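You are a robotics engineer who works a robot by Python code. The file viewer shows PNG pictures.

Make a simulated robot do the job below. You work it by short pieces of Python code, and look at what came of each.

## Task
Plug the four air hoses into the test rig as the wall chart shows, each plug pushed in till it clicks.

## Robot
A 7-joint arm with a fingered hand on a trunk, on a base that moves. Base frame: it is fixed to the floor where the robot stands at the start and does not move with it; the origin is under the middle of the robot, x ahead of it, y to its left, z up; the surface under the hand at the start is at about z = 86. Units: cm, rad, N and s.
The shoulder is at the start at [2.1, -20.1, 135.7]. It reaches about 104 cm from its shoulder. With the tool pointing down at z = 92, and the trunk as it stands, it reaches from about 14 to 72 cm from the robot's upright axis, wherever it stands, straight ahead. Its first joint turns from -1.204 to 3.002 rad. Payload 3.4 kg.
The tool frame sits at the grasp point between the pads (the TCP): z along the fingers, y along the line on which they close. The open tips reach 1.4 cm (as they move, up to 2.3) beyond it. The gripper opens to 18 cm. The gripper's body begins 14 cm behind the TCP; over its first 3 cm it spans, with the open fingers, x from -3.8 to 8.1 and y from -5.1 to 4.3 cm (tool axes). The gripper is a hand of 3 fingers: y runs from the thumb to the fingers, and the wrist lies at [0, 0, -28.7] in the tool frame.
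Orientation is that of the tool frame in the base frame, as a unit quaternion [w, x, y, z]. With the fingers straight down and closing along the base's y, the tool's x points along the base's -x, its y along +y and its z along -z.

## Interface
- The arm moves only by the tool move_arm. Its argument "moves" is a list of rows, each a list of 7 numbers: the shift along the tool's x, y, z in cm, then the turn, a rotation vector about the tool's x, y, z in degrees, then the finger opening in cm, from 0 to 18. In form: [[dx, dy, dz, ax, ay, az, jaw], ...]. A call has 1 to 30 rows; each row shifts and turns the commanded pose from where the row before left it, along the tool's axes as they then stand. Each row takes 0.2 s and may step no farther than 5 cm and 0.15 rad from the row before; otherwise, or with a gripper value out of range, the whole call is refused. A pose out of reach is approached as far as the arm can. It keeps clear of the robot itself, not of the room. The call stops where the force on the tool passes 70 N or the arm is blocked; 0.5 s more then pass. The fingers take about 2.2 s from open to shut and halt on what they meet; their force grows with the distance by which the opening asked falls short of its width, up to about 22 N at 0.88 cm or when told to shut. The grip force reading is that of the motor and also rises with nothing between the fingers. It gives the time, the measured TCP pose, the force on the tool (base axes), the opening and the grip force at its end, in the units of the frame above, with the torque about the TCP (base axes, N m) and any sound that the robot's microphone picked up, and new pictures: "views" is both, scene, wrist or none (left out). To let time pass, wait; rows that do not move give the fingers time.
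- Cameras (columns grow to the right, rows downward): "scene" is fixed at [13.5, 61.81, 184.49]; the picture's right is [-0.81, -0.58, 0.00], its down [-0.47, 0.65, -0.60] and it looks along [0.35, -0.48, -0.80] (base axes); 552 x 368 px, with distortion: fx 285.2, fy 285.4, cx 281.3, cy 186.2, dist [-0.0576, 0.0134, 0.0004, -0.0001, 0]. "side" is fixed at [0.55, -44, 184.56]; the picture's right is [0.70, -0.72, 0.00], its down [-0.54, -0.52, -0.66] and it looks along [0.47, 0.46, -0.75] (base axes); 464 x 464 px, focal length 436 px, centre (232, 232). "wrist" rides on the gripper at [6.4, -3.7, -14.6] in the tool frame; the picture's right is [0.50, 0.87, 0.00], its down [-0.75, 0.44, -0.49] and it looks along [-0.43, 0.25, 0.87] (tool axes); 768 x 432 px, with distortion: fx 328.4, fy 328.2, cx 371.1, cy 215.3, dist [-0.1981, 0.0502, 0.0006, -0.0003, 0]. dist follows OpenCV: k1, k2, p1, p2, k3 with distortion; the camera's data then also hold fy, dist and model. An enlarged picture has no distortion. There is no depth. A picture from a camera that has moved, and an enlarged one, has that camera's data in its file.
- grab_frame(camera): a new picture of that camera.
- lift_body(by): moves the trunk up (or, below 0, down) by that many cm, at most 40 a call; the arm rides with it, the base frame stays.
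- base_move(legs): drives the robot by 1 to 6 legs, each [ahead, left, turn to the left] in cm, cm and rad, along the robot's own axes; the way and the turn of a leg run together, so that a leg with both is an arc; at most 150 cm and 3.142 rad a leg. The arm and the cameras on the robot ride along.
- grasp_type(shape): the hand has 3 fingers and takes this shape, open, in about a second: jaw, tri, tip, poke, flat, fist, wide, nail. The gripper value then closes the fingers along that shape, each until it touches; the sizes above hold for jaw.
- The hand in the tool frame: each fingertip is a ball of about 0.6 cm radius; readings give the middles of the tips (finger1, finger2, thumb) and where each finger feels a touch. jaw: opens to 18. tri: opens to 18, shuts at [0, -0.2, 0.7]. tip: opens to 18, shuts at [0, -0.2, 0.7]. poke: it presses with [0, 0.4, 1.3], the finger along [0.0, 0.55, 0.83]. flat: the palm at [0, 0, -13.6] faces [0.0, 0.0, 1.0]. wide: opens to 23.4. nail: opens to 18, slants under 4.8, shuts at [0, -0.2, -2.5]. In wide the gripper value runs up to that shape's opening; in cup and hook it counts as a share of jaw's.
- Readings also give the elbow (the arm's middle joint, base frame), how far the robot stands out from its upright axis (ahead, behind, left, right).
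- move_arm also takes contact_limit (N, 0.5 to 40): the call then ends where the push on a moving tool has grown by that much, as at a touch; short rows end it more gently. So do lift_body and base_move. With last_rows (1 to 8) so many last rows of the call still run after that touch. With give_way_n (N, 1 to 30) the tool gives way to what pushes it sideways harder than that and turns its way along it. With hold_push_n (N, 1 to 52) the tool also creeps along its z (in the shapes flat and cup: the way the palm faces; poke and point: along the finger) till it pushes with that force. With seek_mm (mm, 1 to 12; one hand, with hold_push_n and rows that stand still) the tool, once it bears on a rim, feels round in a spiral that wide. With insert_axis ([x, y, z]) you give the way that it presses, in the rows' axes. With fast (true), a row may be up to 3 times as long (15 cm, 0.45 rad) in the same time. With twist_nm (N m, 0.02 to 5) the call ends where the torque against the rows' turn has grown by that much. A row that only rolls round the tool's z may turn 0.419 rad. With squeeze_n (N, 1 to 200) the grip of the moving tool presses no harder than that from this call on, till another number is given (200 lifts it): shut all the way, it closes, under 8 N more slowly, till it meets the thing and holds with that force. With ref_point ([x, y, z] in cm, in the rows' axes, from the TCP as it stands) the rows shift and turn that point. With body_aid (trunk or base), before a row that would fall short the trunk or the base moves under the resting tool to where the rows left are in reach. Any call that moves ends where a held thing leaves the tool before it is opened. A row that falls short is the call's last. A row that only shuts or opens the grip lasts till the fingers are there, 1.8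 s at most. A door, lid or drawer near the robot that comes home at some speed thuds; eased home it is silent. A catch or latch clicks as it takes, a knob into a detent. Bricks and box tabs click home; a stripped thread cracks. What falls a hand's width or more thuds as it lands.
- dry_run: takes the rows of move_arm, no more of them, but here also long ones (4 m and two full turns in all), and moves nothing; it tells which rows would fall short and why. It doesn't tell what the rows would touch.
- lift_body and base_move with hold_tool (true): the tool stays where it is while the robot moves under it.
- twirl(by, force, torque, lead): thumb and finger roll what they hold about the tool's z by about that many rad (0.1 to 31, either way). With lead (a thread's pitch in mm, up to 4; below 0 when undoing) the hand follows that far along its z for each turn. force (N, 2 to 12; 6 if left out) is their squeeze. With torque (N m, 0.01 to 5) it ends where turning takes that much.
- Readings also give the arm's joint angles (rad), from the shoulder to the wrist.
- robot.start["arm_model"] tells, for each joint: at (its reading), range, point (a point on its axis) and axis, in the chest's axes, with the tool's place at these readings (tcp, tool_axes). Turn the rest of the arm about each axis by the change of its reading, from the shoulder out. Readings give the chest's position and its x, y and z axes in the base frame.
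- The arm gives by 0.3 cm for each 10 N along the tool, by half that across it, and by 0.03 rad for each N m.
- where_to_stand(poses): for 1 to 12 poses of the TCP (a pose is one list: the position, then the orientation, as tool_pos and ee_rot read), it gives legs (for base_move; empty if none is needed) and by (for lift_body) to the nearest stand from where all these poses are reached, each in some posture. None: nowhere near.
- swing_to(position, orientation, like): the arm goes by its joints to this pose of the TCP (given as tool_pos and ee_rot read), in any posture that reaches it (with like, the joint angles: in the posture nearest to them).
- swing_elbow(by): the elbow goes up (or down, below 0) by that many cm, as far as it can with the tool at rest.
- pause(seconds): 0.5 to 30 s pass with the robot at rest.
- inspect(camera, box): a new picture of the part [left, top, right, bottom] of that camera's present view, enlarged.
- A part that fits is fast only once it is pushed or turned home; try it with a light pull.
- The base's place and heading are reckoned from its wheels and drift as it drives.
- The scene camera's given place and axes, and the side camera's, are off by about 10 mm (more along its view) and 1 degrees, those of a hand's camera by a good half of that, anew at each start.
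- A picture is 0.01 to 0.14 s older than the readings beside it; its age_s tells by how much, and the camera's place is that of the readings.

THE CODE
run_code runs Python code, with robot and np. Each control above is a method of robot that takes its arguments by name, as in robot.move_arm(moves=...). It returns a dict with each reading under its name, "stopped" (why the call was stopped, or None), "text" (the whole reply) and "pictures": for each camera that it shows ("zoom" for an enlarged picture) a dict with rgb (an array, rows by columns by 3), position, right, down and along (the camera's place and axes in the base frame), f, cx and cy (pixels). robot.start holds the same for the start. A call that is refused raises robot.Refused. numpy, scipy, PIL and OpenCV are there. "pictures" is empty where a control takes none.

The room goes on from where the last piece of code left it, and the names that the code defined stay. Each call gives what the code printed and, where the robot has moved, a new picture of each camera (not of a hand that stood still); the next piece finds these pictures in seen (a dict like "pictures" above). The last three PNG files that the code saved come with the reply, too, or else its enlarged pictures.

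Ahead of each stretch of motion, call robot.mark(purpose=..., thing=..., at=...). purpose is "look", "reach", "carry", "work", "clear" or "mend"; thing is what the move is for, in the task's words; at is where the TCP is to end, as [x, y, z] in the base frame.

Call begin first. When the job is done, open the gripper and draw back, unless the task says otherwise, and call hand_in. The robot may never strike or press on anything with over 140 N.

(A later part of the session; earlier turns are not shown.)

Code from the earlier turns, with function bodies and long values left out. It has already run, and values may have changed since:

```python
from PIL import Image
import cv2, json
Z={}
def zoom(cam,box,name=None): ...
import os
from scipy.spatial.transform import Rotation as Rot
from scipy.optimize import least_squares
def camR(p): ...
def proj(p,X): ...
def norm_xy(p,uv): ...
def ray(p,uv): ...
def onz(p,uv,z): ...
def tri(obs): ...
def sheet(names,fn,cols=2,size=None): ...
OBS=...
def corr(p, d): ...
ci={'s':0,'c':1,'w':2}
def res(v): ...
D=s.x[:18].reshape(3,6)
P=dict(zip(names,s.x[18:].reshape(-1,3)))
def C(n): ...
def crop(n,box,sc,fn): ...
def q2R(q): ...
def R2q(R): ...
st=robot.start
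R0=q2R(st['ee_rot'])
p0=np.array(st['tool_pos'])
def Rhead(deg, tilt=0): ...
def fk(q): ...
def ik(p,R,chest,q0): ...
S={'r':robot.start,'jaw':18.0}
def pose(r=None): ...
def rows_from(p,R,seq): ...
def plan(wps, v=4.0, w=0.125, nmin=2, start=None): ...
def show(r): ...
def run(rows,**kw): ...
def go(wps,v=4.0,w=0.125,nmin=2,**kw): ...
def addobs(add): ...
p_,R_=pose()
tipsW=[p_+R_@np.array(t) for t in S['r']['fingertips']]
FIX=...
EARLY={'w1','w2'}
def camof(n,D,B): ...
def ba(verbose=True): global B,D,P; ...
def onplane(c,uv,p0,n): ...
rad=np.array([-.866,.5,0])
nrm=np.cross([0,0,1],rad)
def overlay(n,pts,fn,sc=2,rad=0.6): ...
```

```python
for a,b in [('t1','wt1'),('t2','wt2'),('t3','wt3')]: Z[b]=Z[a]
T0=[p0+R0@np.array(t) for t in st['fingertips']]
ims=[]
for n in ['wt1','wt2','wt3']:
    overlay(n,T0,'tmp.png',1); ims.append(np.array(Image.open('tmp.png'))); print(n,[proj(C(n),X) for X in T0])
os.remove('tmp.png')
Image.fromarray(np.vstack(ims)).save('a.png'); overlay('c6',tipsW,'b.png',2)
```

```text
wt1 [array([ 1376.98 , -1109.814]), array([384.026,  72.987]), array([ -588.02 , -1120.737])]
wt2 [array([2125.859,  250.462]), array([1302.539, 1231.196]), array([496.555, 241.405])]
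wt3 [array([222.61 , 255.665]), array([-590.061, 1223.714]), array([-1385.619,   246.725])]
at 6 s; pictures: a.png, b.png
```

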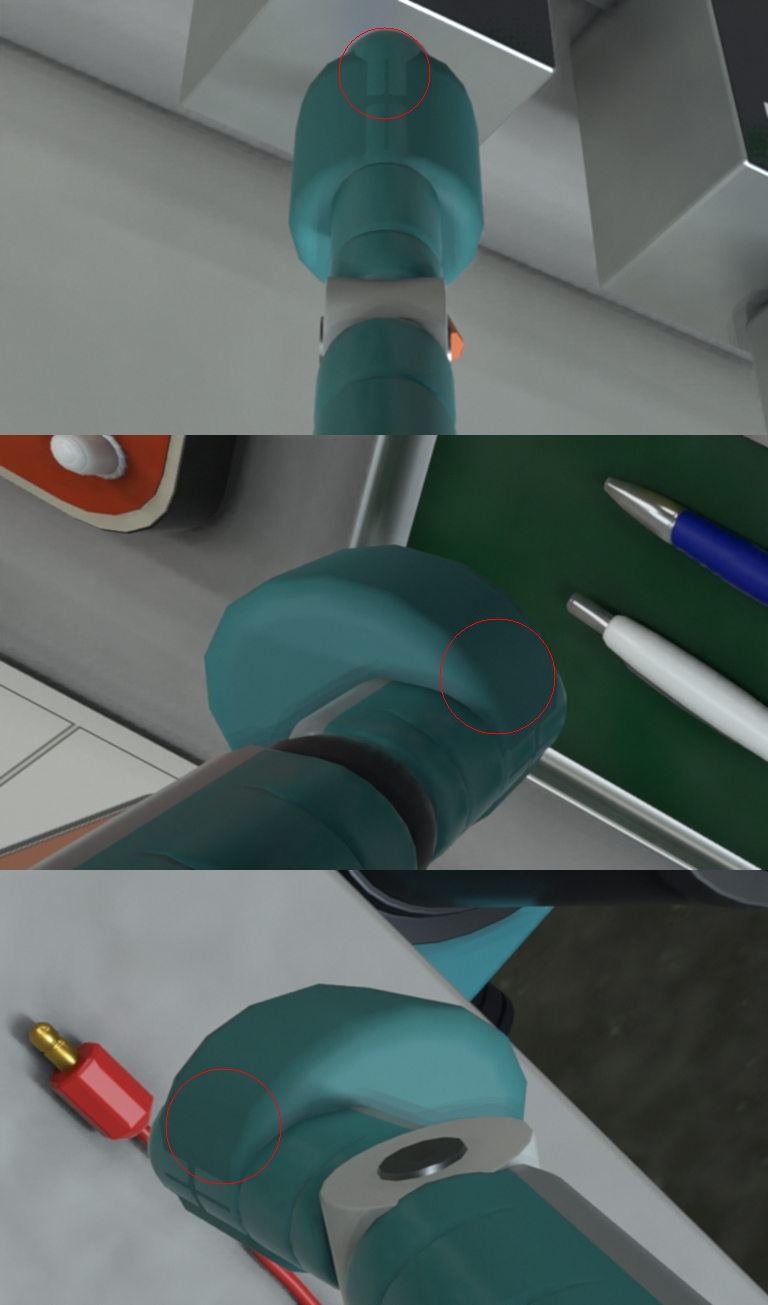

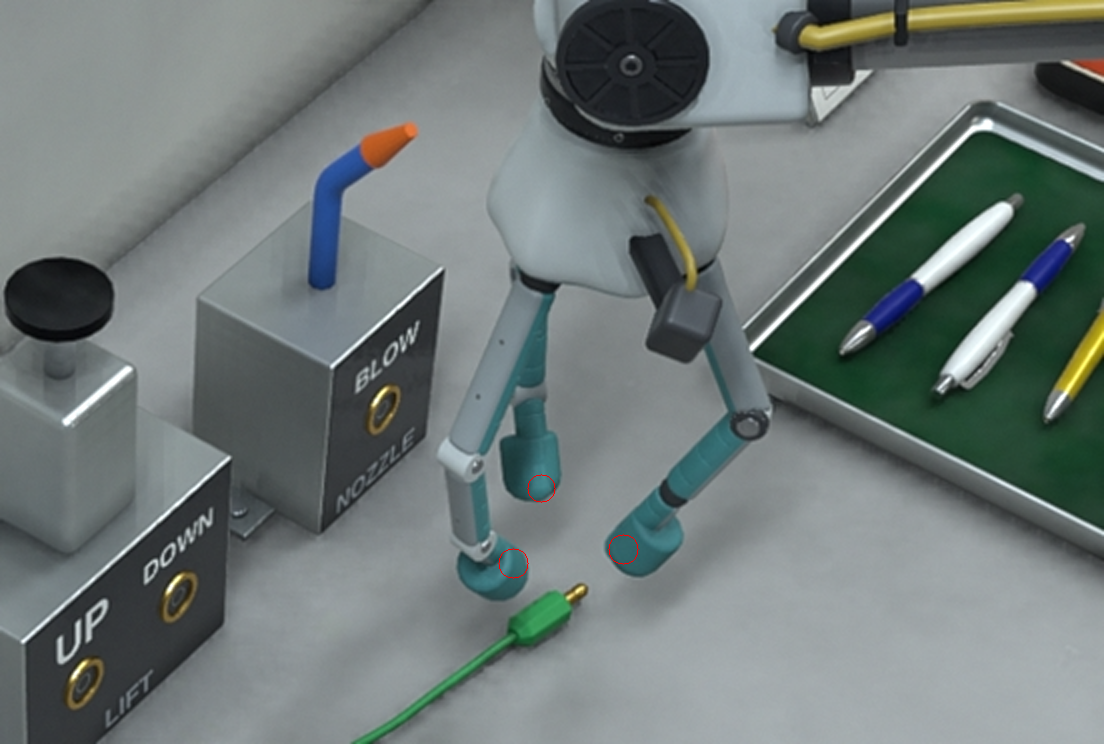

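```python
FIX+=[('wt1',T0[1],(386,76),2.5),('wt2',T0[2],(503,250),5),('wt3',T0[0],(215,270),5)]
ba(False)
zoom('wrist',[322,125,422,200],'w12'); Z['w12']['pose']=pose()
Image.fromarray(Z['w12']['rgb']).resize((1536,870),Image.BICUBIC).save('a.png')
Z['w13']=robot.grab_frame(camera='wrist')['pictures']['wrist']
for nm,rad,uvs in [('thumb',np.array([0,-1.,0]),[(138,192)]),('f1',np.array([.866,.5,0]),[(594,198),(486,152)])]:
    n_=R_@np.cross([0,0,1],rad); c=C('w13')
    if (c['position']-p_)@n_<0: n_=-n_
    for uv in uvs:
        X=R_.T@(onplane(c,uv,p_+.75*n_,n_)-p_); print(nm,X@rad,X[2])
# things on top of the blocks
for nm,o in {'valveC top FR':[('s3',(388,660-464)),('c2',(888-552,72))],'valveA top FL':[('c2',(741-552,203)),('w7',(397,311))],'btnC top FR':[('s3',(404,592-464)),('c2',(864-552,35))],
 'lift cyl top FR':[('s7',(820-552,107)),('c3',(195,484-372))],'lift disc':[('c3',(154,451-372)),('w13',(0,0))][:1]+[('s7',(272,-8))],'gauge':[('s6',(638-464,139)),('c1',(181,175))]}.items():
    print(nm,tri([(C(n),uv) for n,uv in o]))
```

```text
[[ 0.576  0.161  0.366  0.002  0.011 -0.001]
 [ 0.209 -0.333  1.835 -0.001 -0.008  0.009]
 [-0.016 -0.212  1.498  0.001  0.003  0.006]] [0.338 0.101 0.005] 0.5943359514268877
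[('lBL', 'w1', array([-0. ,  3.1])), ('fix', 'w11', array([ 4.3, -1.8])), ('fix', 'w11', array([-2.9,  0.3])), ('fix', 'w11', array([-4.3, -0.2])), ('fix', 's8', array([0.3, 1.6])), ('fix', 's8', array([-3.4, -4.5])), ('fix', 'wt1', array([-2. , -2.4])), ('fix', 'wt2', array([-2.7, -5.6])), ('fix', 'wt3', array([ 6.2, -9.3]))]
thumb 6.502030431384838 -7.304303075277706
f1 6.261717321658031 -7.189585750244942
f1 5.066988250695235 -2.4017897646833823
valveC top FR (array([65.92 ,  4.475, 97.657]), [0.04729658313026239, 0.047296583130267446])
valveA top FL (array([66.368, 18.561, 97.72 ]), [0.005486493346601101, 0.005486493346589497])
btnC top FR (array([ 67.285,   4.936, 100.739]), [0.0064618141847273625, 0.00646181418472558])
lift cyl top FR (array([ 65.49 , -13.283, 102.482]), [0.1495556721224545, 0.1495556721224452])
lift disc (array([ 67.564, -11.181, 105.973]), [0.022045414313611712, 0.022045414313623016])
gauge (array([67.597, 38.611, 97.836]), [0.007858210203765608, 0.007858210203794734])
at 6 s; pictures: a.png
```

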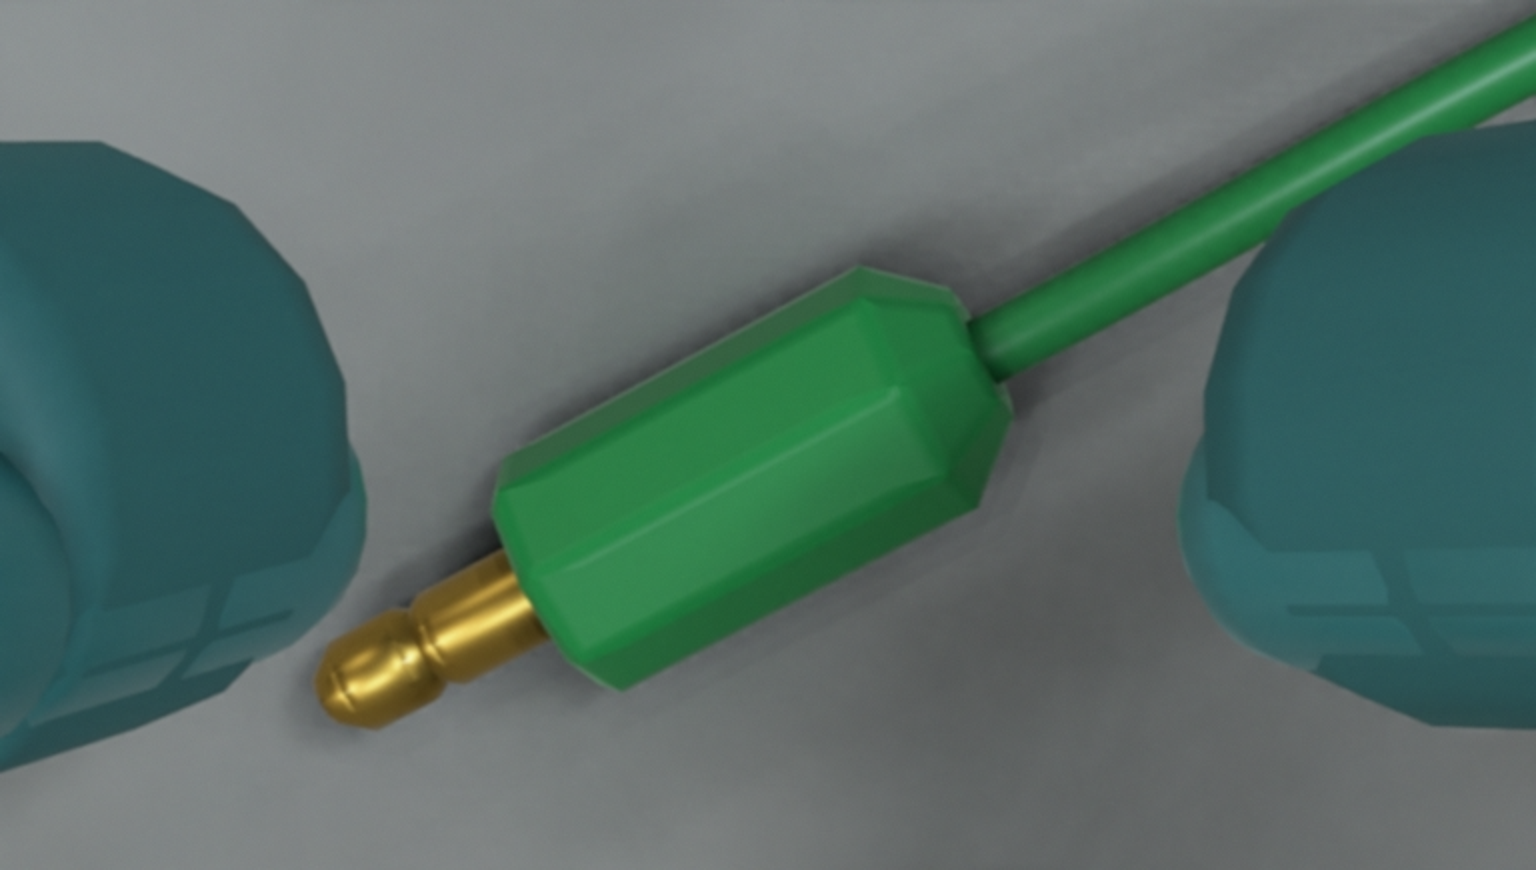

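```python
from scipy.spatial import ConvexHull
def frame(d):
    d=d/np.linalg.norm(d); a=np.cross([0,0,1.],d); a/=np.linalg.norm(a); return d,a,np.cross(d,a)
def dirv(h,pt): return np.array([np.cos(h)*np.cos(pt),np.sin(h)*np.cos(pt),np.sin(pt)])
G=dict(R=0.8,Lf=0.15,Ls=2.5,L=3.0,rb=0.5,rf=0.65,rt=0.3,Lt=1.5)
def model(O,d,G=G,roll=0):
    d,a,b=frame(d); an=np.radians(22.5+45*np.arange(8))+roll; ring=np.outer(np.cos(an),a)+np.outer(np.sin(an),b)
    an2=np.linspace(0,2*np.pi,17)[:-1]; r2=np.outer(np.cos(an2),a)+np.outer(np.sin(an2),b)
    body=np.vstack([O+s*d+r*ring for s,r in [(0,G['rf']),(-G['Lf'],G['R']),(-G['Ls'],G['R']),(-G['L'],G['rb'])]])
    tip=np.vstack([O+s*d+r*r2 for s,r in [(0,G['rt']),(G['Lt']-.25,G['rt']),(G['Lt']-.06,G['rt']*.65),(G['Lt'],G['rt']*.35)]])
    return body,tip
def hull(c,X):
    uv=proj(c,X); return uv[ConvexHull(uv).vertices]
def sdist(poly,pts):
    # signed distance to a convex ccw polygon
    e=np.roll(poly,-1,0)-poly; L=np.linalg.norm(e,axis=1); n=np.c_[e[:,1],-e[:,0]]/L[:,None]
    return ((pts[:,None,:]-poly[None])*n[None]).sum(2).max(1)
def drawplug(n,O,d,fn=None,sc=2,cam=None,box=None):
    c=cam or C(n); im=cv2.resize(Z[n]['rgb'],None,fx=sc,fy=sc,interpolation=cv2.INTER_CUBIC)
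    for X in model(O,d):
        cv2.polylines(im,[np.round((hull(c,X)+.5)*sc-.5).astype(np.int32)],True,(255,0,255),1)
    if box: im=im[box[1]*sc:box[3]*sc,box[0]*sc:box[2]*sc]
    if fn: Image.fromarray(im).save(fn)
    return im
bp=np.array([(862,266),(503,447),(978,507),(622,690),(680,356),(800,600),(950,287),(1014,411),(493,508),(905,277),(996,460),(572,662)])/2
tp=np.array([(316,682),(325,708),(372,730),(357,625),(450,577),(500,657),(420,706),(333,645)])/2
c=C('w12')
def res(v):
    g=dict(G,R=v[3],Ls=v[4],L=v[5],rb=v[6],rt=v[7],Lt=v[8])
    O=np.array([v[0],v[1],86.02+v[3]*.924]); b,t=model(O,dirv(v[2],0),g)
    return np.r_[sdist(hull(c,b),bp),sdist(hull(c,t),tp)]
s=least_squares(res,[52.9,-26,np.radians(-102),.8,2.5,3,.5,.3,1.5]); v=s.x; print(v,np.degrees(v[2]),s.fun)
G.update(R=v[3],Ls=v[4],L=v[5],rb=v[6],rt=v[7],Lt=v[8])
O=np.array([v[0],v[1],86.02+v[3]*.924]); d=dirv(v[2],0); drawplug('w12',O,d,'a.png')
print('hose',[onz(c,np.array(u)/2,86.7) for u in [(985,352),(1250,205),(1530,55)]])
```

```text
[ 52.914 -26.198  -1.788   0.749   2.639   2.464   0.622   0.283   1.499] -102.4594580934769 [-2.705  3.749  0.047  1.308  1.119  0.3    7.873  8.505 -1.972 -7.941 -8.88  -1.407 -0.444 -0.748  2.871  0.691 -0.086 -2.612  0.436 -0.552]
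hose [array([ 53.536, -23.466,  86.7  ]), array([ 53.856, -21.869,  86.7  ]), array([ 54.203, -20.266,  86.7  ])]
at 6 s; pictures: a.png
```

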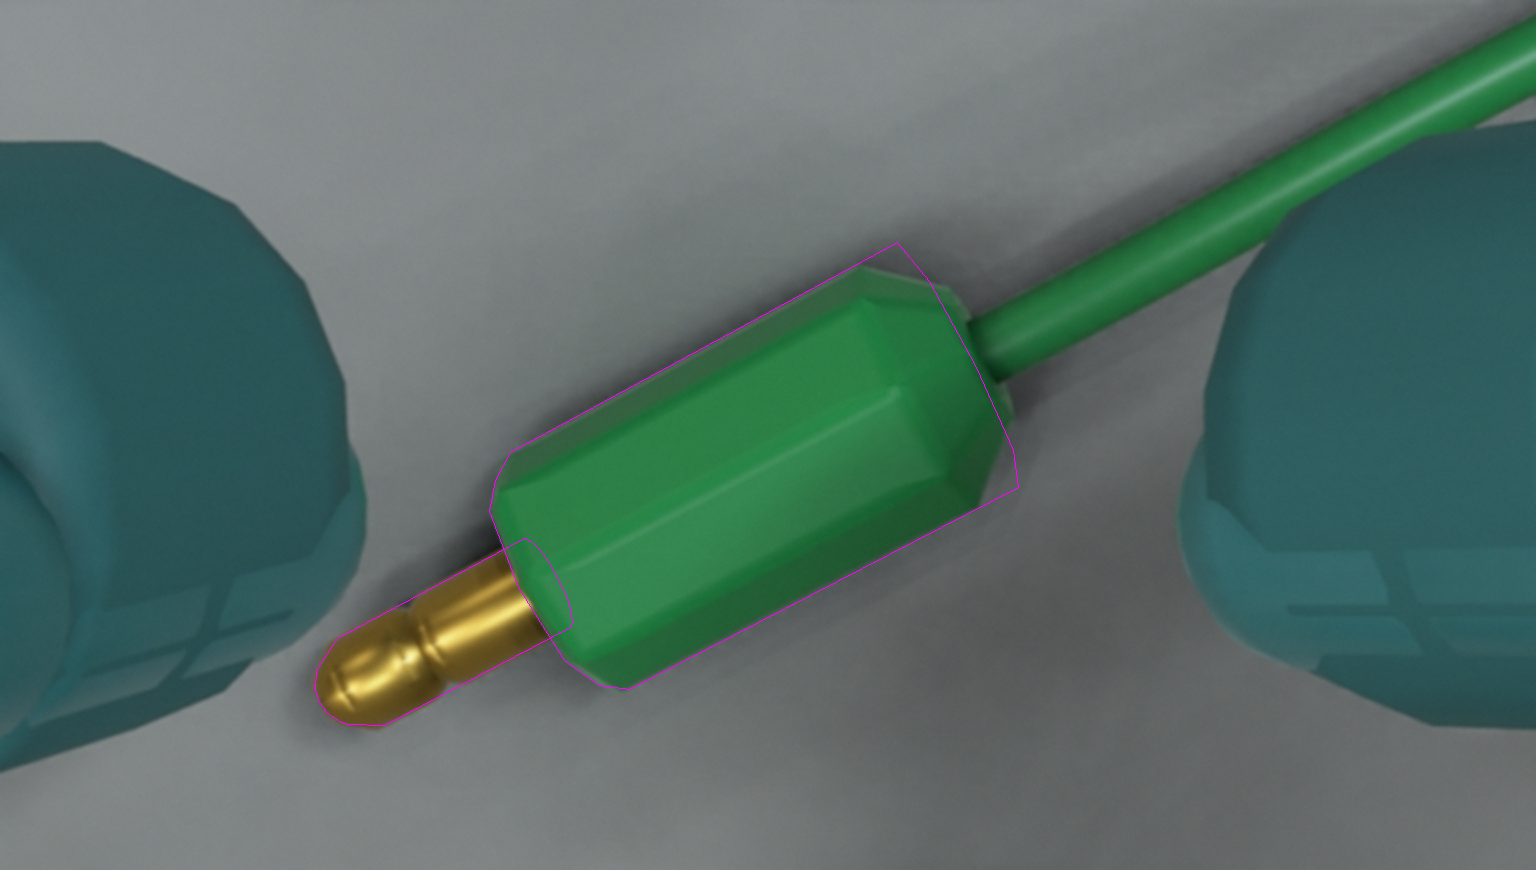

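```python
G.update(R=.75,Ls=2.36,L=2.8,rb=.42,rt=.29,Lt=1.5,rf=.62,Lf=.13)
ZT=86.02; ZA=ZT+.695
def res(v):
    b,t=model(np.array([v[0],v[1],ZA]),dirv(v[2],0)); return np.r_[sdist(hull(c,b),bp),sdist(hull(c,t),tp)]
s=least_squares(res,[52.9,-26,np.radians(-102)]); v=s.x; print(v,np.degrees(v[2]),s.fun)
O=np.array([v[0],v[1],ZA]); d=dirv(v[2],0); h=np.degrees(v[2])
T=O-d*2.7; Rg=Rhead(h)
robot.mark(purpose='reach',thing='green hose, right plug',at=[float(T[0]),float(T[1]),87.6])
r=go([([T[0],T[1],89.2],Rg,2.8)],v=1.3,nmin=3)
r=go([([T[0],T[1],87.2],Rg,2.8)],v=.2,contact_limit=2.0,views='none')
print(r['text'])
def wz(name,box=[284,110,464,260]):
    zoom('wrist',box,name); Z[name]['pose']=pose(); Z[name]['tips']=S['r']['fingertips']; return Z[name]
def fz(cam,name,X=None,half=31):
    ci_={'side':0,'scene':1}[cam]; uv=proj(corr(robot.start['pictures'][cam],D[ci_]),pose()[0] if X is None else X)
    hw=(39,39) if cam=='side' else (46,31)
    zoom(cam,[int(uv[0])-hw[0],int(uv[1])-hw[1],int(uv[0])+hw[0],int(uv[1])+hw[1]],name); Z[name]['pose']=pose(); Z[name]['tips']=S['r']['fingertips']; return Z[name]
wz('w14'); fz('scene','c7'); fz('side','s9')
```

```text
[ 52.911 -26.2    -1.788] -102.45028338125388 [ 0.424  3.081  1.784  0.522  0.869  0.291 -1.234 -0.754 -0.599 -1.492 -0.377 -0.364 -0.936 -1.144  2.273 -0.042 -0.833 -3.168 -0.123 -1.342]
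t 7.9 pos [ 53.54 -23.46  89.21] head -102.2 pitch 0.2 F [-0.5, -0.2, 0.2] T [0.01, 0.02, 0.0] gap 2.79 ff 0.0 stopped None
  tips [[1.75, 1.02, 0.76], [-1.71, 0.99, 0.71], [0.03, -1.96, 0.74]] q [0.967, 1.279, -1.288, 1.723, 1.346, -1.304, 0.143]
   joints allow a turn about the tool's z of [2.793, -3.142]
t 10.8 pos [ 53.45 -23.72  87.7 ] head -102.2 pitch -0.3 F [1.0, 0.8, 0.8] T [0.0, 0.0, -0.01] gap 2.83 ff 0.0 stopped stopped in row 12: the force on the tool changed by as much as was asked; the commanded pose now lies on the row's line, as far along as the tool got
  tips [[1.75, 1.02, 0.76], [-1.71, 0.99, 0.71], [0.03, -1.96, 0.74]] q [0.941, 1.271, -1.292, 1.7, 1.34, -1.265, 0.131]
   joints allow a turn about the tool's z of [2.793, -3.142]
   stopped in row 12 the force on the tool changed by as much as was asked; the commanded pose now lies on the row's line, as far along as the tool got
time_s: 10.8
tool_pos: [53.45, -23.72, 87.7]
ee_rot: [0.0, 0.589, 0.808, 0.003]
contact_force: [1.0, 0.8, 0.8]
torque: [0.0, 0.0, -0.01]
finger_gap: 2.83
finger_force: 0.0
shape: jaw
fingertips: [[1.75, 1.02, 0.76], [-1.71, 0.99, 0.71], [0.03, -1.96, 0.74]]
joint angles: [0.941, 1.271, -1.292, 1.7, 1.34, -1.265, 0.131]
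elbow: [18.56, -28.61, 128.2]
joints allow a turn about the tool's z of: [2.793, -3.142]
trunk travel left (down, up): [-46.4, 7.8]
robot x, y, heading: [4.09, 27.21, 0.006]
stands out: [54.9, 26.7, 26.1, 63.9]
chest position: [4.34, 26.44, 135.81]
chest axes: [[1.0, 0.005, -0.0053], [-0.0049, 1.0, 0.0058], [0.0053, -0.0058, 1.0]]
stopped in row 12: the force on the tool changed by as much as was asked; the commanded pose now lies on the row's line, as far along as the tool got
at 11 s; pictures: scene, wrist, side, 054_zoom.png, 055_zoom.png, 056_zoom.png
```

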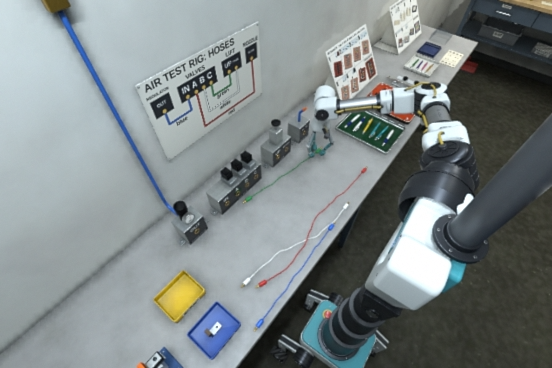

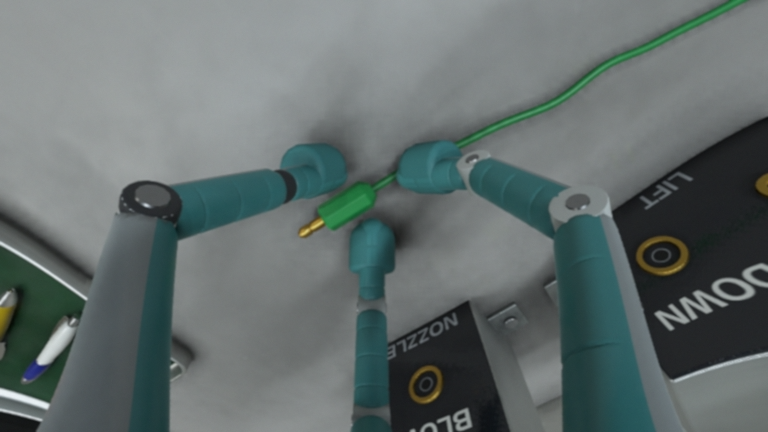

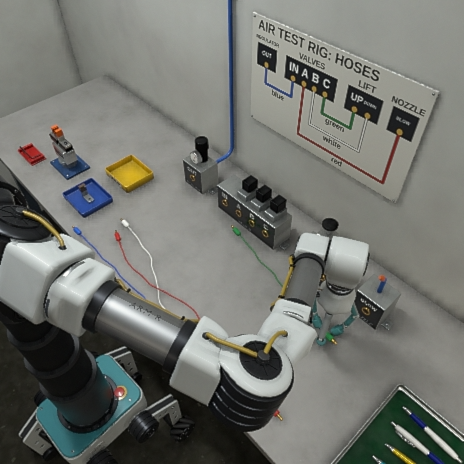

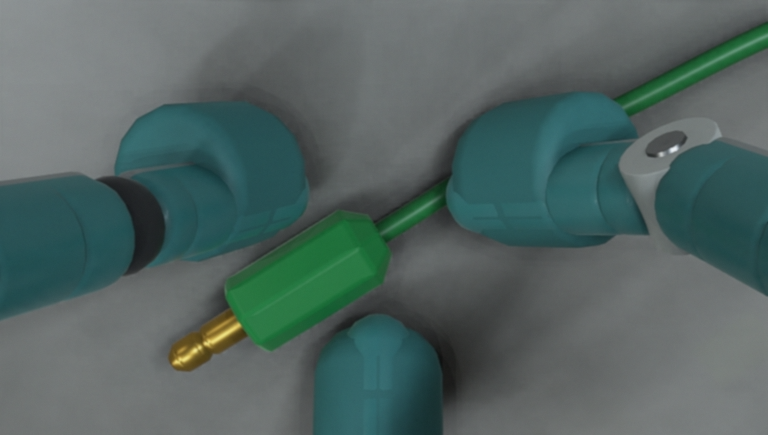

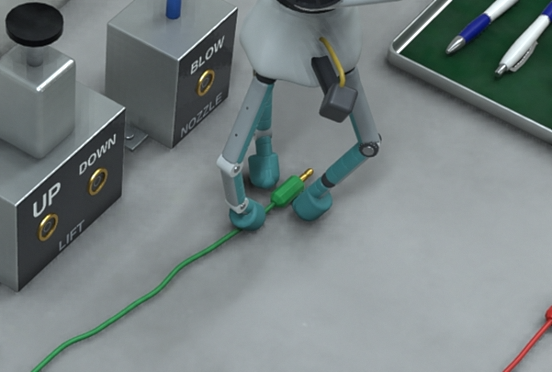

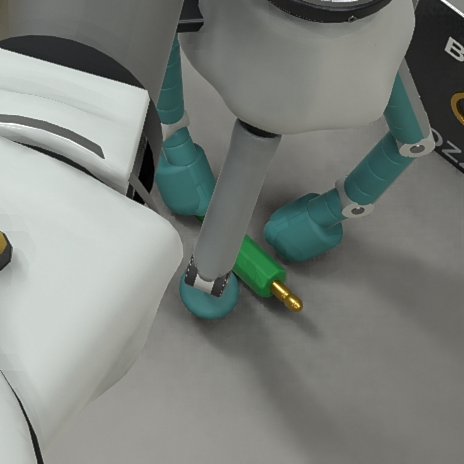

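```python
from scipy.ndimage import map_coordinates, gaussian_filter
def masks(rgb,col):
    hsv=cv2.cvtColor(cv2.GaussianBlur(rgb,(0,0),0.8),cv2.COLOR_RGB2HSV).astype(float); H,Sa,V=hsv[...,0],hsv[...,1],hsv[...,2]
    teal=(H>82)&(H<100)&(Sa>60)
    brass=(H>12)&(H<35)&(Sa>70)&(V>30)
    body={'g':(H>55)&(H<=81)&(Sa>65)&(V>30),'r':((H<9)|(H>168))&(Sa>90)&(V>35),'b':(H>101)&(H<122)&(Sa>95)&(V>45),'w':(Sa<45)&(V>WTH[0])}[col]
    return body.astype(float),brass.astype(float),teal.astype(float)
WTH=[175]
def edgepts(c,M,O,d,wcm):
    body,tip=model(O,d); out=[]; sc=c['f']/np.linalg.norm(O-c['position']); w=max(3,wcm*sc)
    hb,ht=hull(c,body),hull(c,tip)
    hose=hull(c,np.vstack([O-d*s_+e for s_ in (2.8,4) for e in np.vstack([np.eye(3),-np.eye(3)])*.3]))
    for k,(h,m) in enumerate([(hb,M[0]),(ht,M[1])]):
        pts=[]
        for a,b in zip(h,np.roll(h,-1,0)):
            L=np.linalg.norm(b-a); e=(b-a)/L; n=np.array([e[1],-e[0]]); nn=max(1,int(round(L/(0.12*sc))))
            for t in (np.arange(nn)+.5)/nn:
                p=a+(b-a)*t
                if k==1 and sdist(hb,p[None])[0]<0.08*sc: continue
                if k==0 and sdist(hose,p[None])[0]<0: continue
                ts=np.arange(-w,w+.01,.5); Q=p+ts[:,None]*n
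                pr=map_coordinates(m,[Q[:,1],Q[:,0]],order=1); tl=map_coordinates(M[2],[Q[:,1],Q[:,0]],order=1)
                cs=np.cumsum(pr-.5); i=int(np.argmax(cs))
                if i<2 or i>len(ts)-4 or pr[max(0,i-3):i+1].mean()<.5: continue
                if tl[i:i+max(5,int(.12*sc))].max()>.3: continue
                pts.append(Q[i]+.25*n)
        out.append(np.array(pts).reshape(-1,2))
    return out
def fitplug(names,col,O,d,table=False,cams=None,prior=None,ws=(.5,.35,.25,.15,.15),fn='a.png',axis_pt=None):
    cams=cams or [C(n) for n in names]; Ms=[masks(Z[n]['rgb'],col) for n in names]
    v=np.r_[O,np.arctan2(d[1],d[0]),np.arcsin(d[2]/np.linalg.norm(d))]; v0=v.copy()
    for w in ws:
        E=[edgepts(c,M,v[:3],dirv(v[3],v[4]),w) for c,M in zip(cams,Ms)]
        def res(v):
            r=[]; mm=model(v[:3],dirv(v[3],v[4]))
            for c,e in zip(cams,E):
                sc=c['f']/np.linalg.norm(v[:3]-c['position'])
                for X,p in zip(mm,e):
                    if len(p): r+=list(sdist(hull(c,X),p)/np.hypot(1.0,0.03*sc))
            if table: r+=[(v[2]-ZA)/.003,v[4]/.002]
            if axis_pt is not None: r+=list(np.cross(axis_pt[0]-v[:3],dirv(v[3],v[4]))/axis_pt[1])
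            r+=list((v-v0)/[1,1,1,.5,.5])
            return np.array(r)
        s=least_squares(res,v,loss='soft_l1'); v=s.x
    O,d=v[:3],dirv(v[3],v[4])
    print('plug face',O,'tip',O+d*G['Lt'],'head',np.degrees(v[3]).round(1),'pitch',np.degrees(v[4]).round(1),'n',[[len(p) for p in e] for e in E],'rms',np.sqrt(np.mean(s.fun**2)).round(2))
    ims=[]
    for n,c in zip(names,cams):
        sc=c['f']/np.linalg.norm(O-c['position']); m=proj(c,O-d*.6); hw=3.6*sc
        k=560/(2*hw); A=np.array([[k,0,280-k*m[0]],[0,k,280-k*m[1]]])
        im=cv2.warpAffine(Z[n]['rgb'],A,(560,560),flags=cv2.INTER_CUBIC)
        for X in model(O,d): cv2.polylines(im,[np.round(hull(c,X)@A[:,:2].T+A[:,2]).astype(np.int32)],True,(255,0,255),1)
        if 'tips' in Z[n]:
            pp,RR=Z[n]['pose']
            for t in Z[n]['tips']:
                X=pp+RR@np.array(t); u=A[:,:2]@proj(c,X)+A[:,2]; cv2.circle(im,(int(round(u[0])),int(round(u[1]))),int(.6*k*c['f']/np.linalg.norm(X-c['position'])),(255,255,0),1)
        ims.append(im)
    if fn: Image.fromarray(np.hstack(ims)).save(fn)
    return O,d
def rel(O,d,r=None):
    r=r or S['r']; p,R=pose(r); _,a,b=frame(d)
    for nm,t in zip(['f1','f2','th'],r['fingertips']):
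        X=p+R@np.array(t)-O; print('  ',nm,'along/left/up',np.array([X@d,X@a,X@b]))
O1,d1=fitplug(['w14','s9','c7'],'g',O,d); rel(O1,d1)
O2,d2=fitplug(['w14'],'g',O,d,table=True,fn='b.png'); rel(O2,d2)
```

```text
plug face [ 52.82  -26.138  87.231] tip [ 52.511 -27.573  87.54 ] head -102.2 pitch 11.9 n [[66, 32], [38, 30], [27, 19]] rms 0.95
   f1 along/left/up [-4.487  0.116  0.659]
   f2 along/left/up [-1.532  1.82   0.075]
   th along/left/up [-1.572 -1.605  0.045]
plug face [ 52.974 -26.289  86.715] tip [ 52.77  -27.775  86.716] head -97.8 pitch 0.0 n [[63, 20]] rms 0.83
   f1 along/left/up [-4.633  0.287  0.238]
   f2 along/left/up [-1.5    1.757  0.274]
   th along/left/up [-1.793 -1.656  0.236]
at 11 s; pictures: a.png, b.png
```

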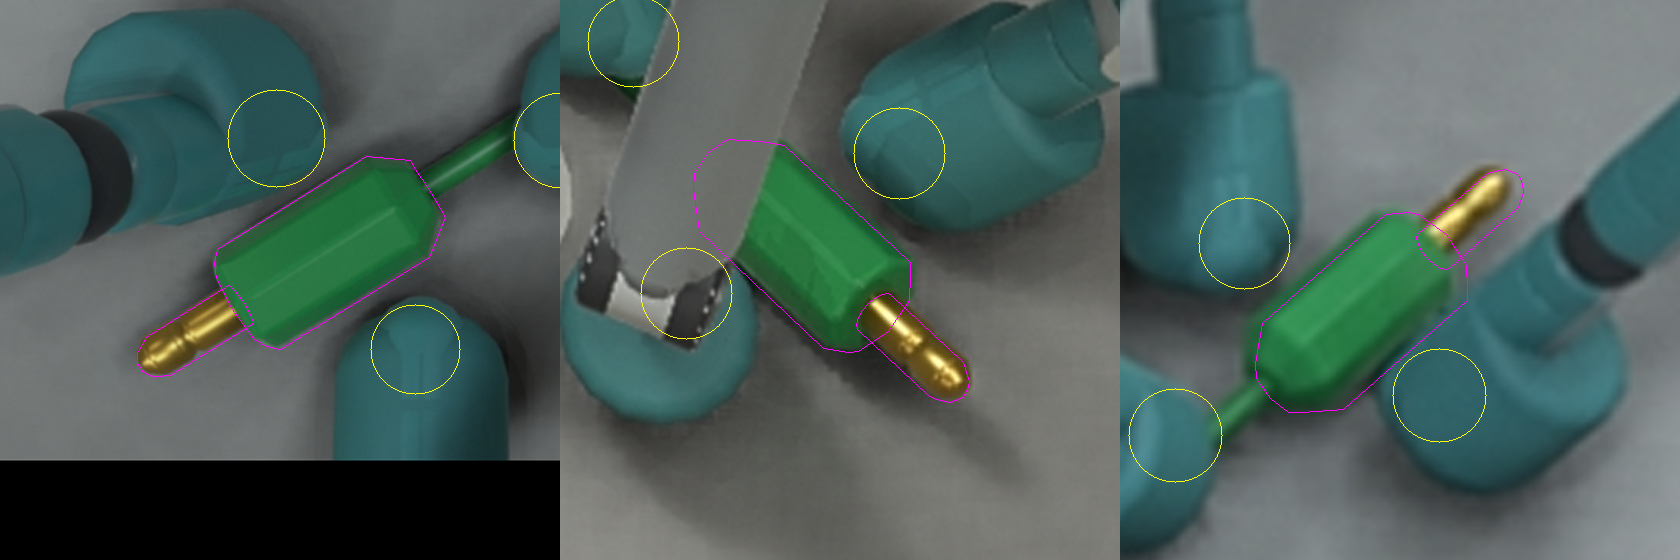

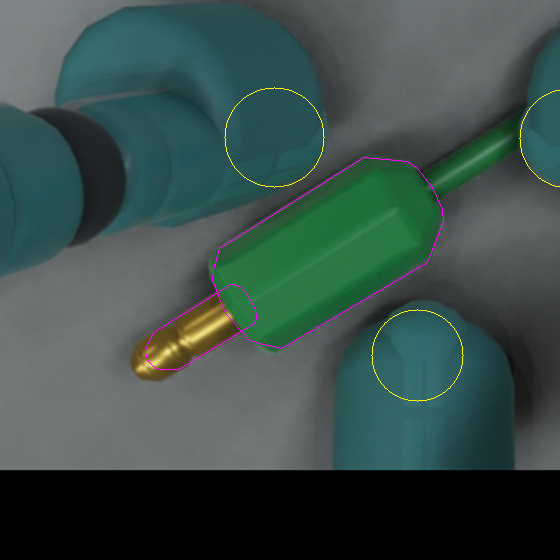

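```python
TH=52.
def Rgrip(deg,th=None):
    th=np.radians(TH if th is None else th); a=np.radians(deg); f=np.array([np.cos(a),np.sin(a),0]); u=np.array([0,0,1.])
    z=f*np.sin(th)-u*np.cos(th); y=-(f*np.cos(th)+u*np.sin(th)); return np.array([np.cross(y,z),y,z]).T
Fw=np.array([0,-np.cos(np.radians(TH)),np.sin(np.radians(TH))])
PIN=np.array([0,.75,.72])
Z['w15']=robot.grab_frame(camera='wrist')['pictures']['wrist']; p_,R_=pose()
for nm,rad,uvs in [('f1',np.array([.866,.5,0]),[(577,203),(474,160)])]:
    n_=R_@np.cross([0,0,1],rad); c=C('w15')
    if (c['position']-p_)@n_<0: n_=-n_
    for uv in uvs:
        X=R_.T@(onplane(c,uv,p_+.75*n_,n_)-p_); print(nm,X@rad,X[2])
def tcp_for(pin,R): return np.array(pin,float)-R@PIN
ch=np.array(S['r']['chest position']); qn=np.array(S['r']['joint angles'])
tests={'gR':([53.3,-24.3,86.8],-102),'gRdrag':([36,-20,92],-40),'UP':(P['UP']-[2,0,0],-3),'gL':([57,9,86.8],55),'C':(P['C']-[2,0,0],-3),'rL':([36,38.6,86.8],67),'A':(P['A']-[2,0,0],-3),'rR':([30.5,-26,86.8],-95),'BLOW':(P['BLOW']-[2,0,0],-3),'wL':([41,41,86.8],84),'wR':([28.3,-4.5,86.8],-92),'bL':([29.3,48.5,86.8],88),'OUT':(P['OUT']-[2,0,0],-3)}
for k,(p,h) in tests.items():
    R=Rgrip(h); q,e=ik(tcp_for(p,R),R,ch,qn); print(k,q,round(e,2),'elbow',fk(q)[2][3]+ch,'wrist',fk(q)[2][5]+ch)
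Rg=Rgrip(-102.4); pin=O-d*1.9
rows=plan([(pose()[0]+[0,0,2.5],pose()[1],2.8),(tcp_for([pin[0],pin[1],90.0],Rg),Rg,2.8)],v=2.5)
print(len(rows),robot.dry_run(moves=rows)['text'])
```

```text
f1 6.051739307246862 -6.9230355573000155
f1 4.690098888963507 -2.343325997072851
gR [ 1.125  0.839 -1.821  1.565  0.833 -1.825 -0.429] 0.0 elbow [ 31.093 -19.478 123.373] wrist [ 58.029  -2.062 105.523]
gRdrag [ 0.456  1.564 -1.784  2.397 -0.455 -1.441 -0.739] 0.0 elbow [  7.005 -31.344 132.844] wrist [ 18.585  -5.386 110.723]
UP [ 0.868  1.279 -1.719  1.982 -0.258 -0.763 -1.295] 0.0 elbow [ 16.586 -28.861 126.719] wrist [ 39.405  -6.993 109.221]
gL [ 0.21   1.068 -0.733  1.991  1.299 -0.514  2.659] 0.0 elbow [ 12.738 -25.661 116.699] wrist [ 43.96   -9.627 105.519]
C [ 1.076  0.969 -1.961  2.06  -0.159 -1.131 -1.24 ] 0.0 elbow [ 26.886 -22.975 123.608] wrist [ 40.1     7.483 109.224]
rL [-0.449 -0.019 -0.494  2.322  0.408 -1.262  2.351] 0.0 elbow [ -7.972   9.183 100.077] wrist [ 27.117  17.669 105.519]
A [ 1.233  0.659 -2.133  2.025 -0.021 -1.335 -1.093] 0.0 elbow [ 35.838 -14.359 123.911] wrist [ 40.59   18.453 109.219]
rR [ 0.753  1.275 -1.785  2.231  0.473 -1.905 -0.202] 0.0 elbow [ 15.355 -28.821 125.353] wrist [ 32.484  -3.352 105.523]
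BLOW [ 0.522  1.477 -1.304  1.553 -0.83  -0.16  -0.73 ] 0.0 elbow [ 10.192 -30.918 130.829] wrist [ 38.495 -26.879 109.216]
wL [ 0.055  0.357 -0.739  2.14   0.827 -1.151  2.528] 0.0 elbow [10.568 -4.48  99.421] wrist [ 38.625  18.387 105.519]
wR [ 1.283  0.582 -2.368  2.37   1.114 -1.957  0.553] 0.0 elbow [ 37.491 -12.197 124.45 ] wrist [ 29.097  18.222 105.521]
bL [-0.226  0.122 -0.81   2.221  0.516 -1.279  2.424] 0.0 elbow [-0.288  4.54  97.983] wrist [ 28.508  25.776 105.519]
OUT [ 1.351  0.059 -2.208  1.727  0.347 -1.445 -0.913] 0.0 elbow [ 43.361   7.401 125.783] wrist [ 41.584  39.849 109.218]
14 every row is in reach
fingertips at the last pose, as now bent (base frame): [[51.8, -23.8, 89.8], [55.1, -24.5, 89.8], [53.0, -25.9, 92.2]]
at 11 s; pictures: scene, wrist, side
```

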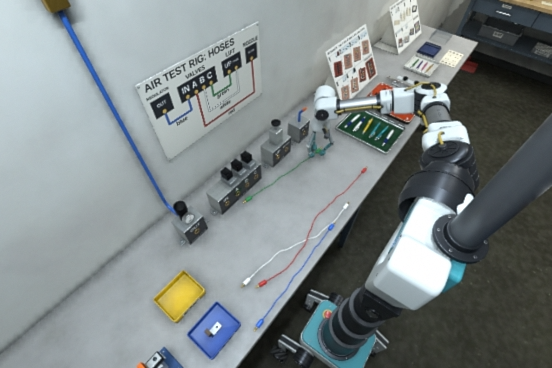

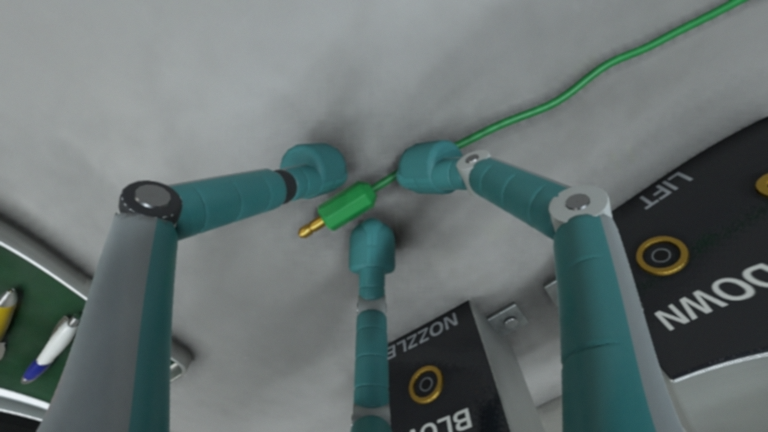

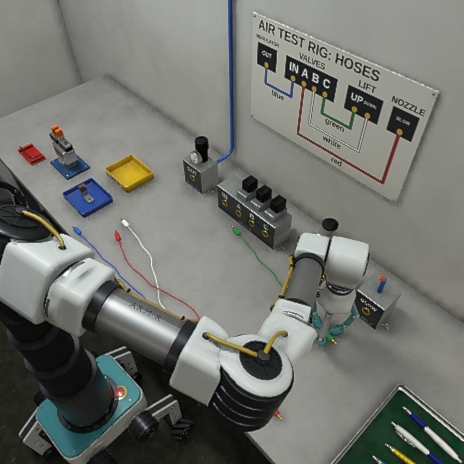

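```python
robot.mark(purpose='mend',thing='green hose, right plug',at=[float(x) for x in tcp_for([pin[0],pin[1],90.0],Rg)])
r=run(rows)
wz('w16',[270,100,490,290]); fz('scene','c8',O); fz('side','s10',O)
O,d=fitplug(['w16'],'g',O,d,table=True); rel(O,d)
sheet(['c8','s10'],'b.png')
```

```text
t 14.0 pos [ 53.54 -24.21  91.09] head -102.5 pitch 0.0 F [0.2, -0.5, -0.7] T [-0.02, 0.03, 0.02] gap 2.88 ff 0.0 stopped None
  tips [[1.82, 1.04, 0.61], [-1.71, 0.99, 0.71], [0.03, -1.96, 0.74]] q [1.114, 0.885, -1.709, 1.649, 0.806, -1.943, -0.456]
   joints allow a turn about the tool's z of [3.491, -2.618]
plug face [ 52.795 -26.615  86.715] tip [ 52.491 -28.084  86.715] head -101.7 pitch 0.0 n [[40, 18]] rms 0.38
   f1 along/left/up [-2.691 -1.576  3.18 ]
   f2 along/left/up [-2.53   1.952  3.157]
   th along/left/up [-0.717  0.186  5.465]
at 14 s; pictures: scene, wrist, side, a.png, b.png
```

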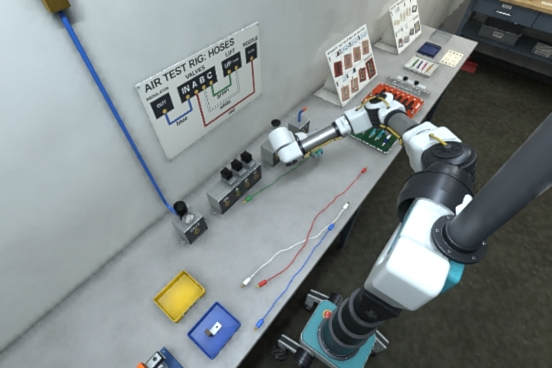

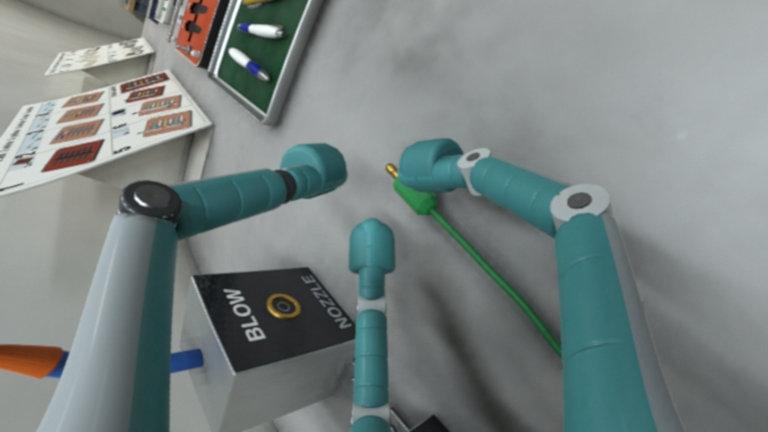

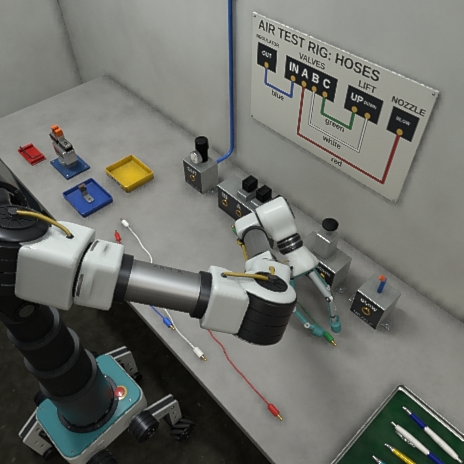

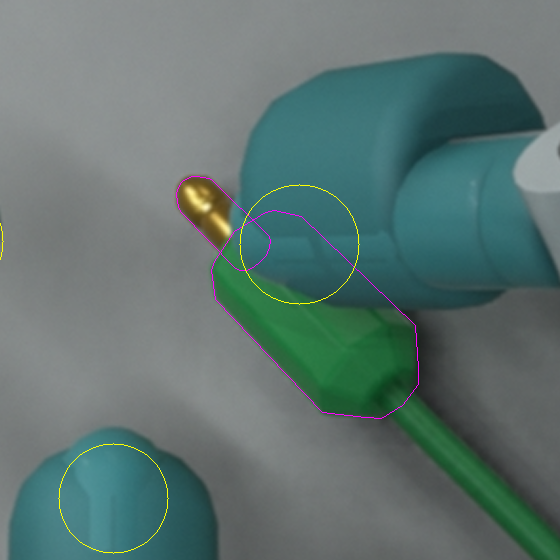

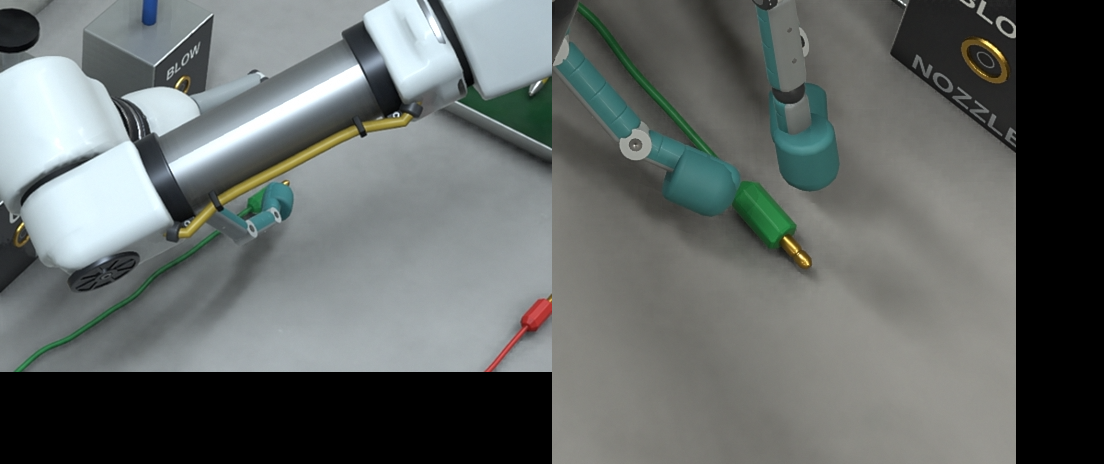

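```python
for n in ['w5','w8','w14','w16']:
    pp,RR=Z[n]['pose']; print(n,RR.T@(Z[n]['position']-pp),(camR(Z[n])@RR).ravel())
for n in ['s4','s10']: fitplug([n],'g',O,d,table=True,fn=None)
fitplug(['w12'],'g',O,d,table=True,fn=None);fitplug(['w5'],'g',O,d,table=True,fn=None)
zoom('wrist',[180,250,370,400],'w17'); Z['w17']['pose']=pose()
im=Z['w17']['rgb'].copy()
for k in ['BLOW','nBL','nBR','nTL','nTR']: print(k,proj(C('w17'),P[k]))
Image.fromarray(im).save('a.png')
```

```text
w5 [  6.352  -3.712 -14.62 ] [ 0.501  0.865  0.    -0.754  0.437 -0.491 -0.425  0.246  0.871]
w8 [  6.295  -3.633 -14.693] [ 0.502  0.865 -0.    -0.753  0.438 -0.491 -0.424  0.247  0.871]
w14 [  6.479  -3.682 -14.635] [ 0.501  0.865 -0.002 -0.753  0.435 -0.494 -0.427  0.249  0.87 ]
w16 [  6.427  -3.693 -14.515] [ 0.501  0.866  0.    -0.754  0.436 -0.491 -0.425  0.246  0.871]
plug face [ 52.859 -26.215  86.715] tip [ 52.529 -27.678  86.715] head -102.7 pitch -0.0 n [[62, 32]] rms 0.37
plug face [ 52.855 -26.218  86.715] tip [ 52.536 -27.684  86.715] head -102.3 pitch -0.0 n [[56, 32]] rms 0.32
plug face [ 52.913 -26.206  86.715] tip [ 52.585 -27.669  86.715] head -102.6 pitch 0.0 n [[65, 30]] rms 0.44
plug face [ 52.95  -26.252  86.715] tip [ 52.621 -27.716  86.715] head -102.7 pitch -0.0 n [[75, 38]] rms 0.38
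BLOW [435.201 155.538]
nBL [643.172 232.57 ]
nBR [500.846  52.608]
nTL [291.863 357.088]
nTR [183.053  83.991]
at 14 s; pictures: a.png
```

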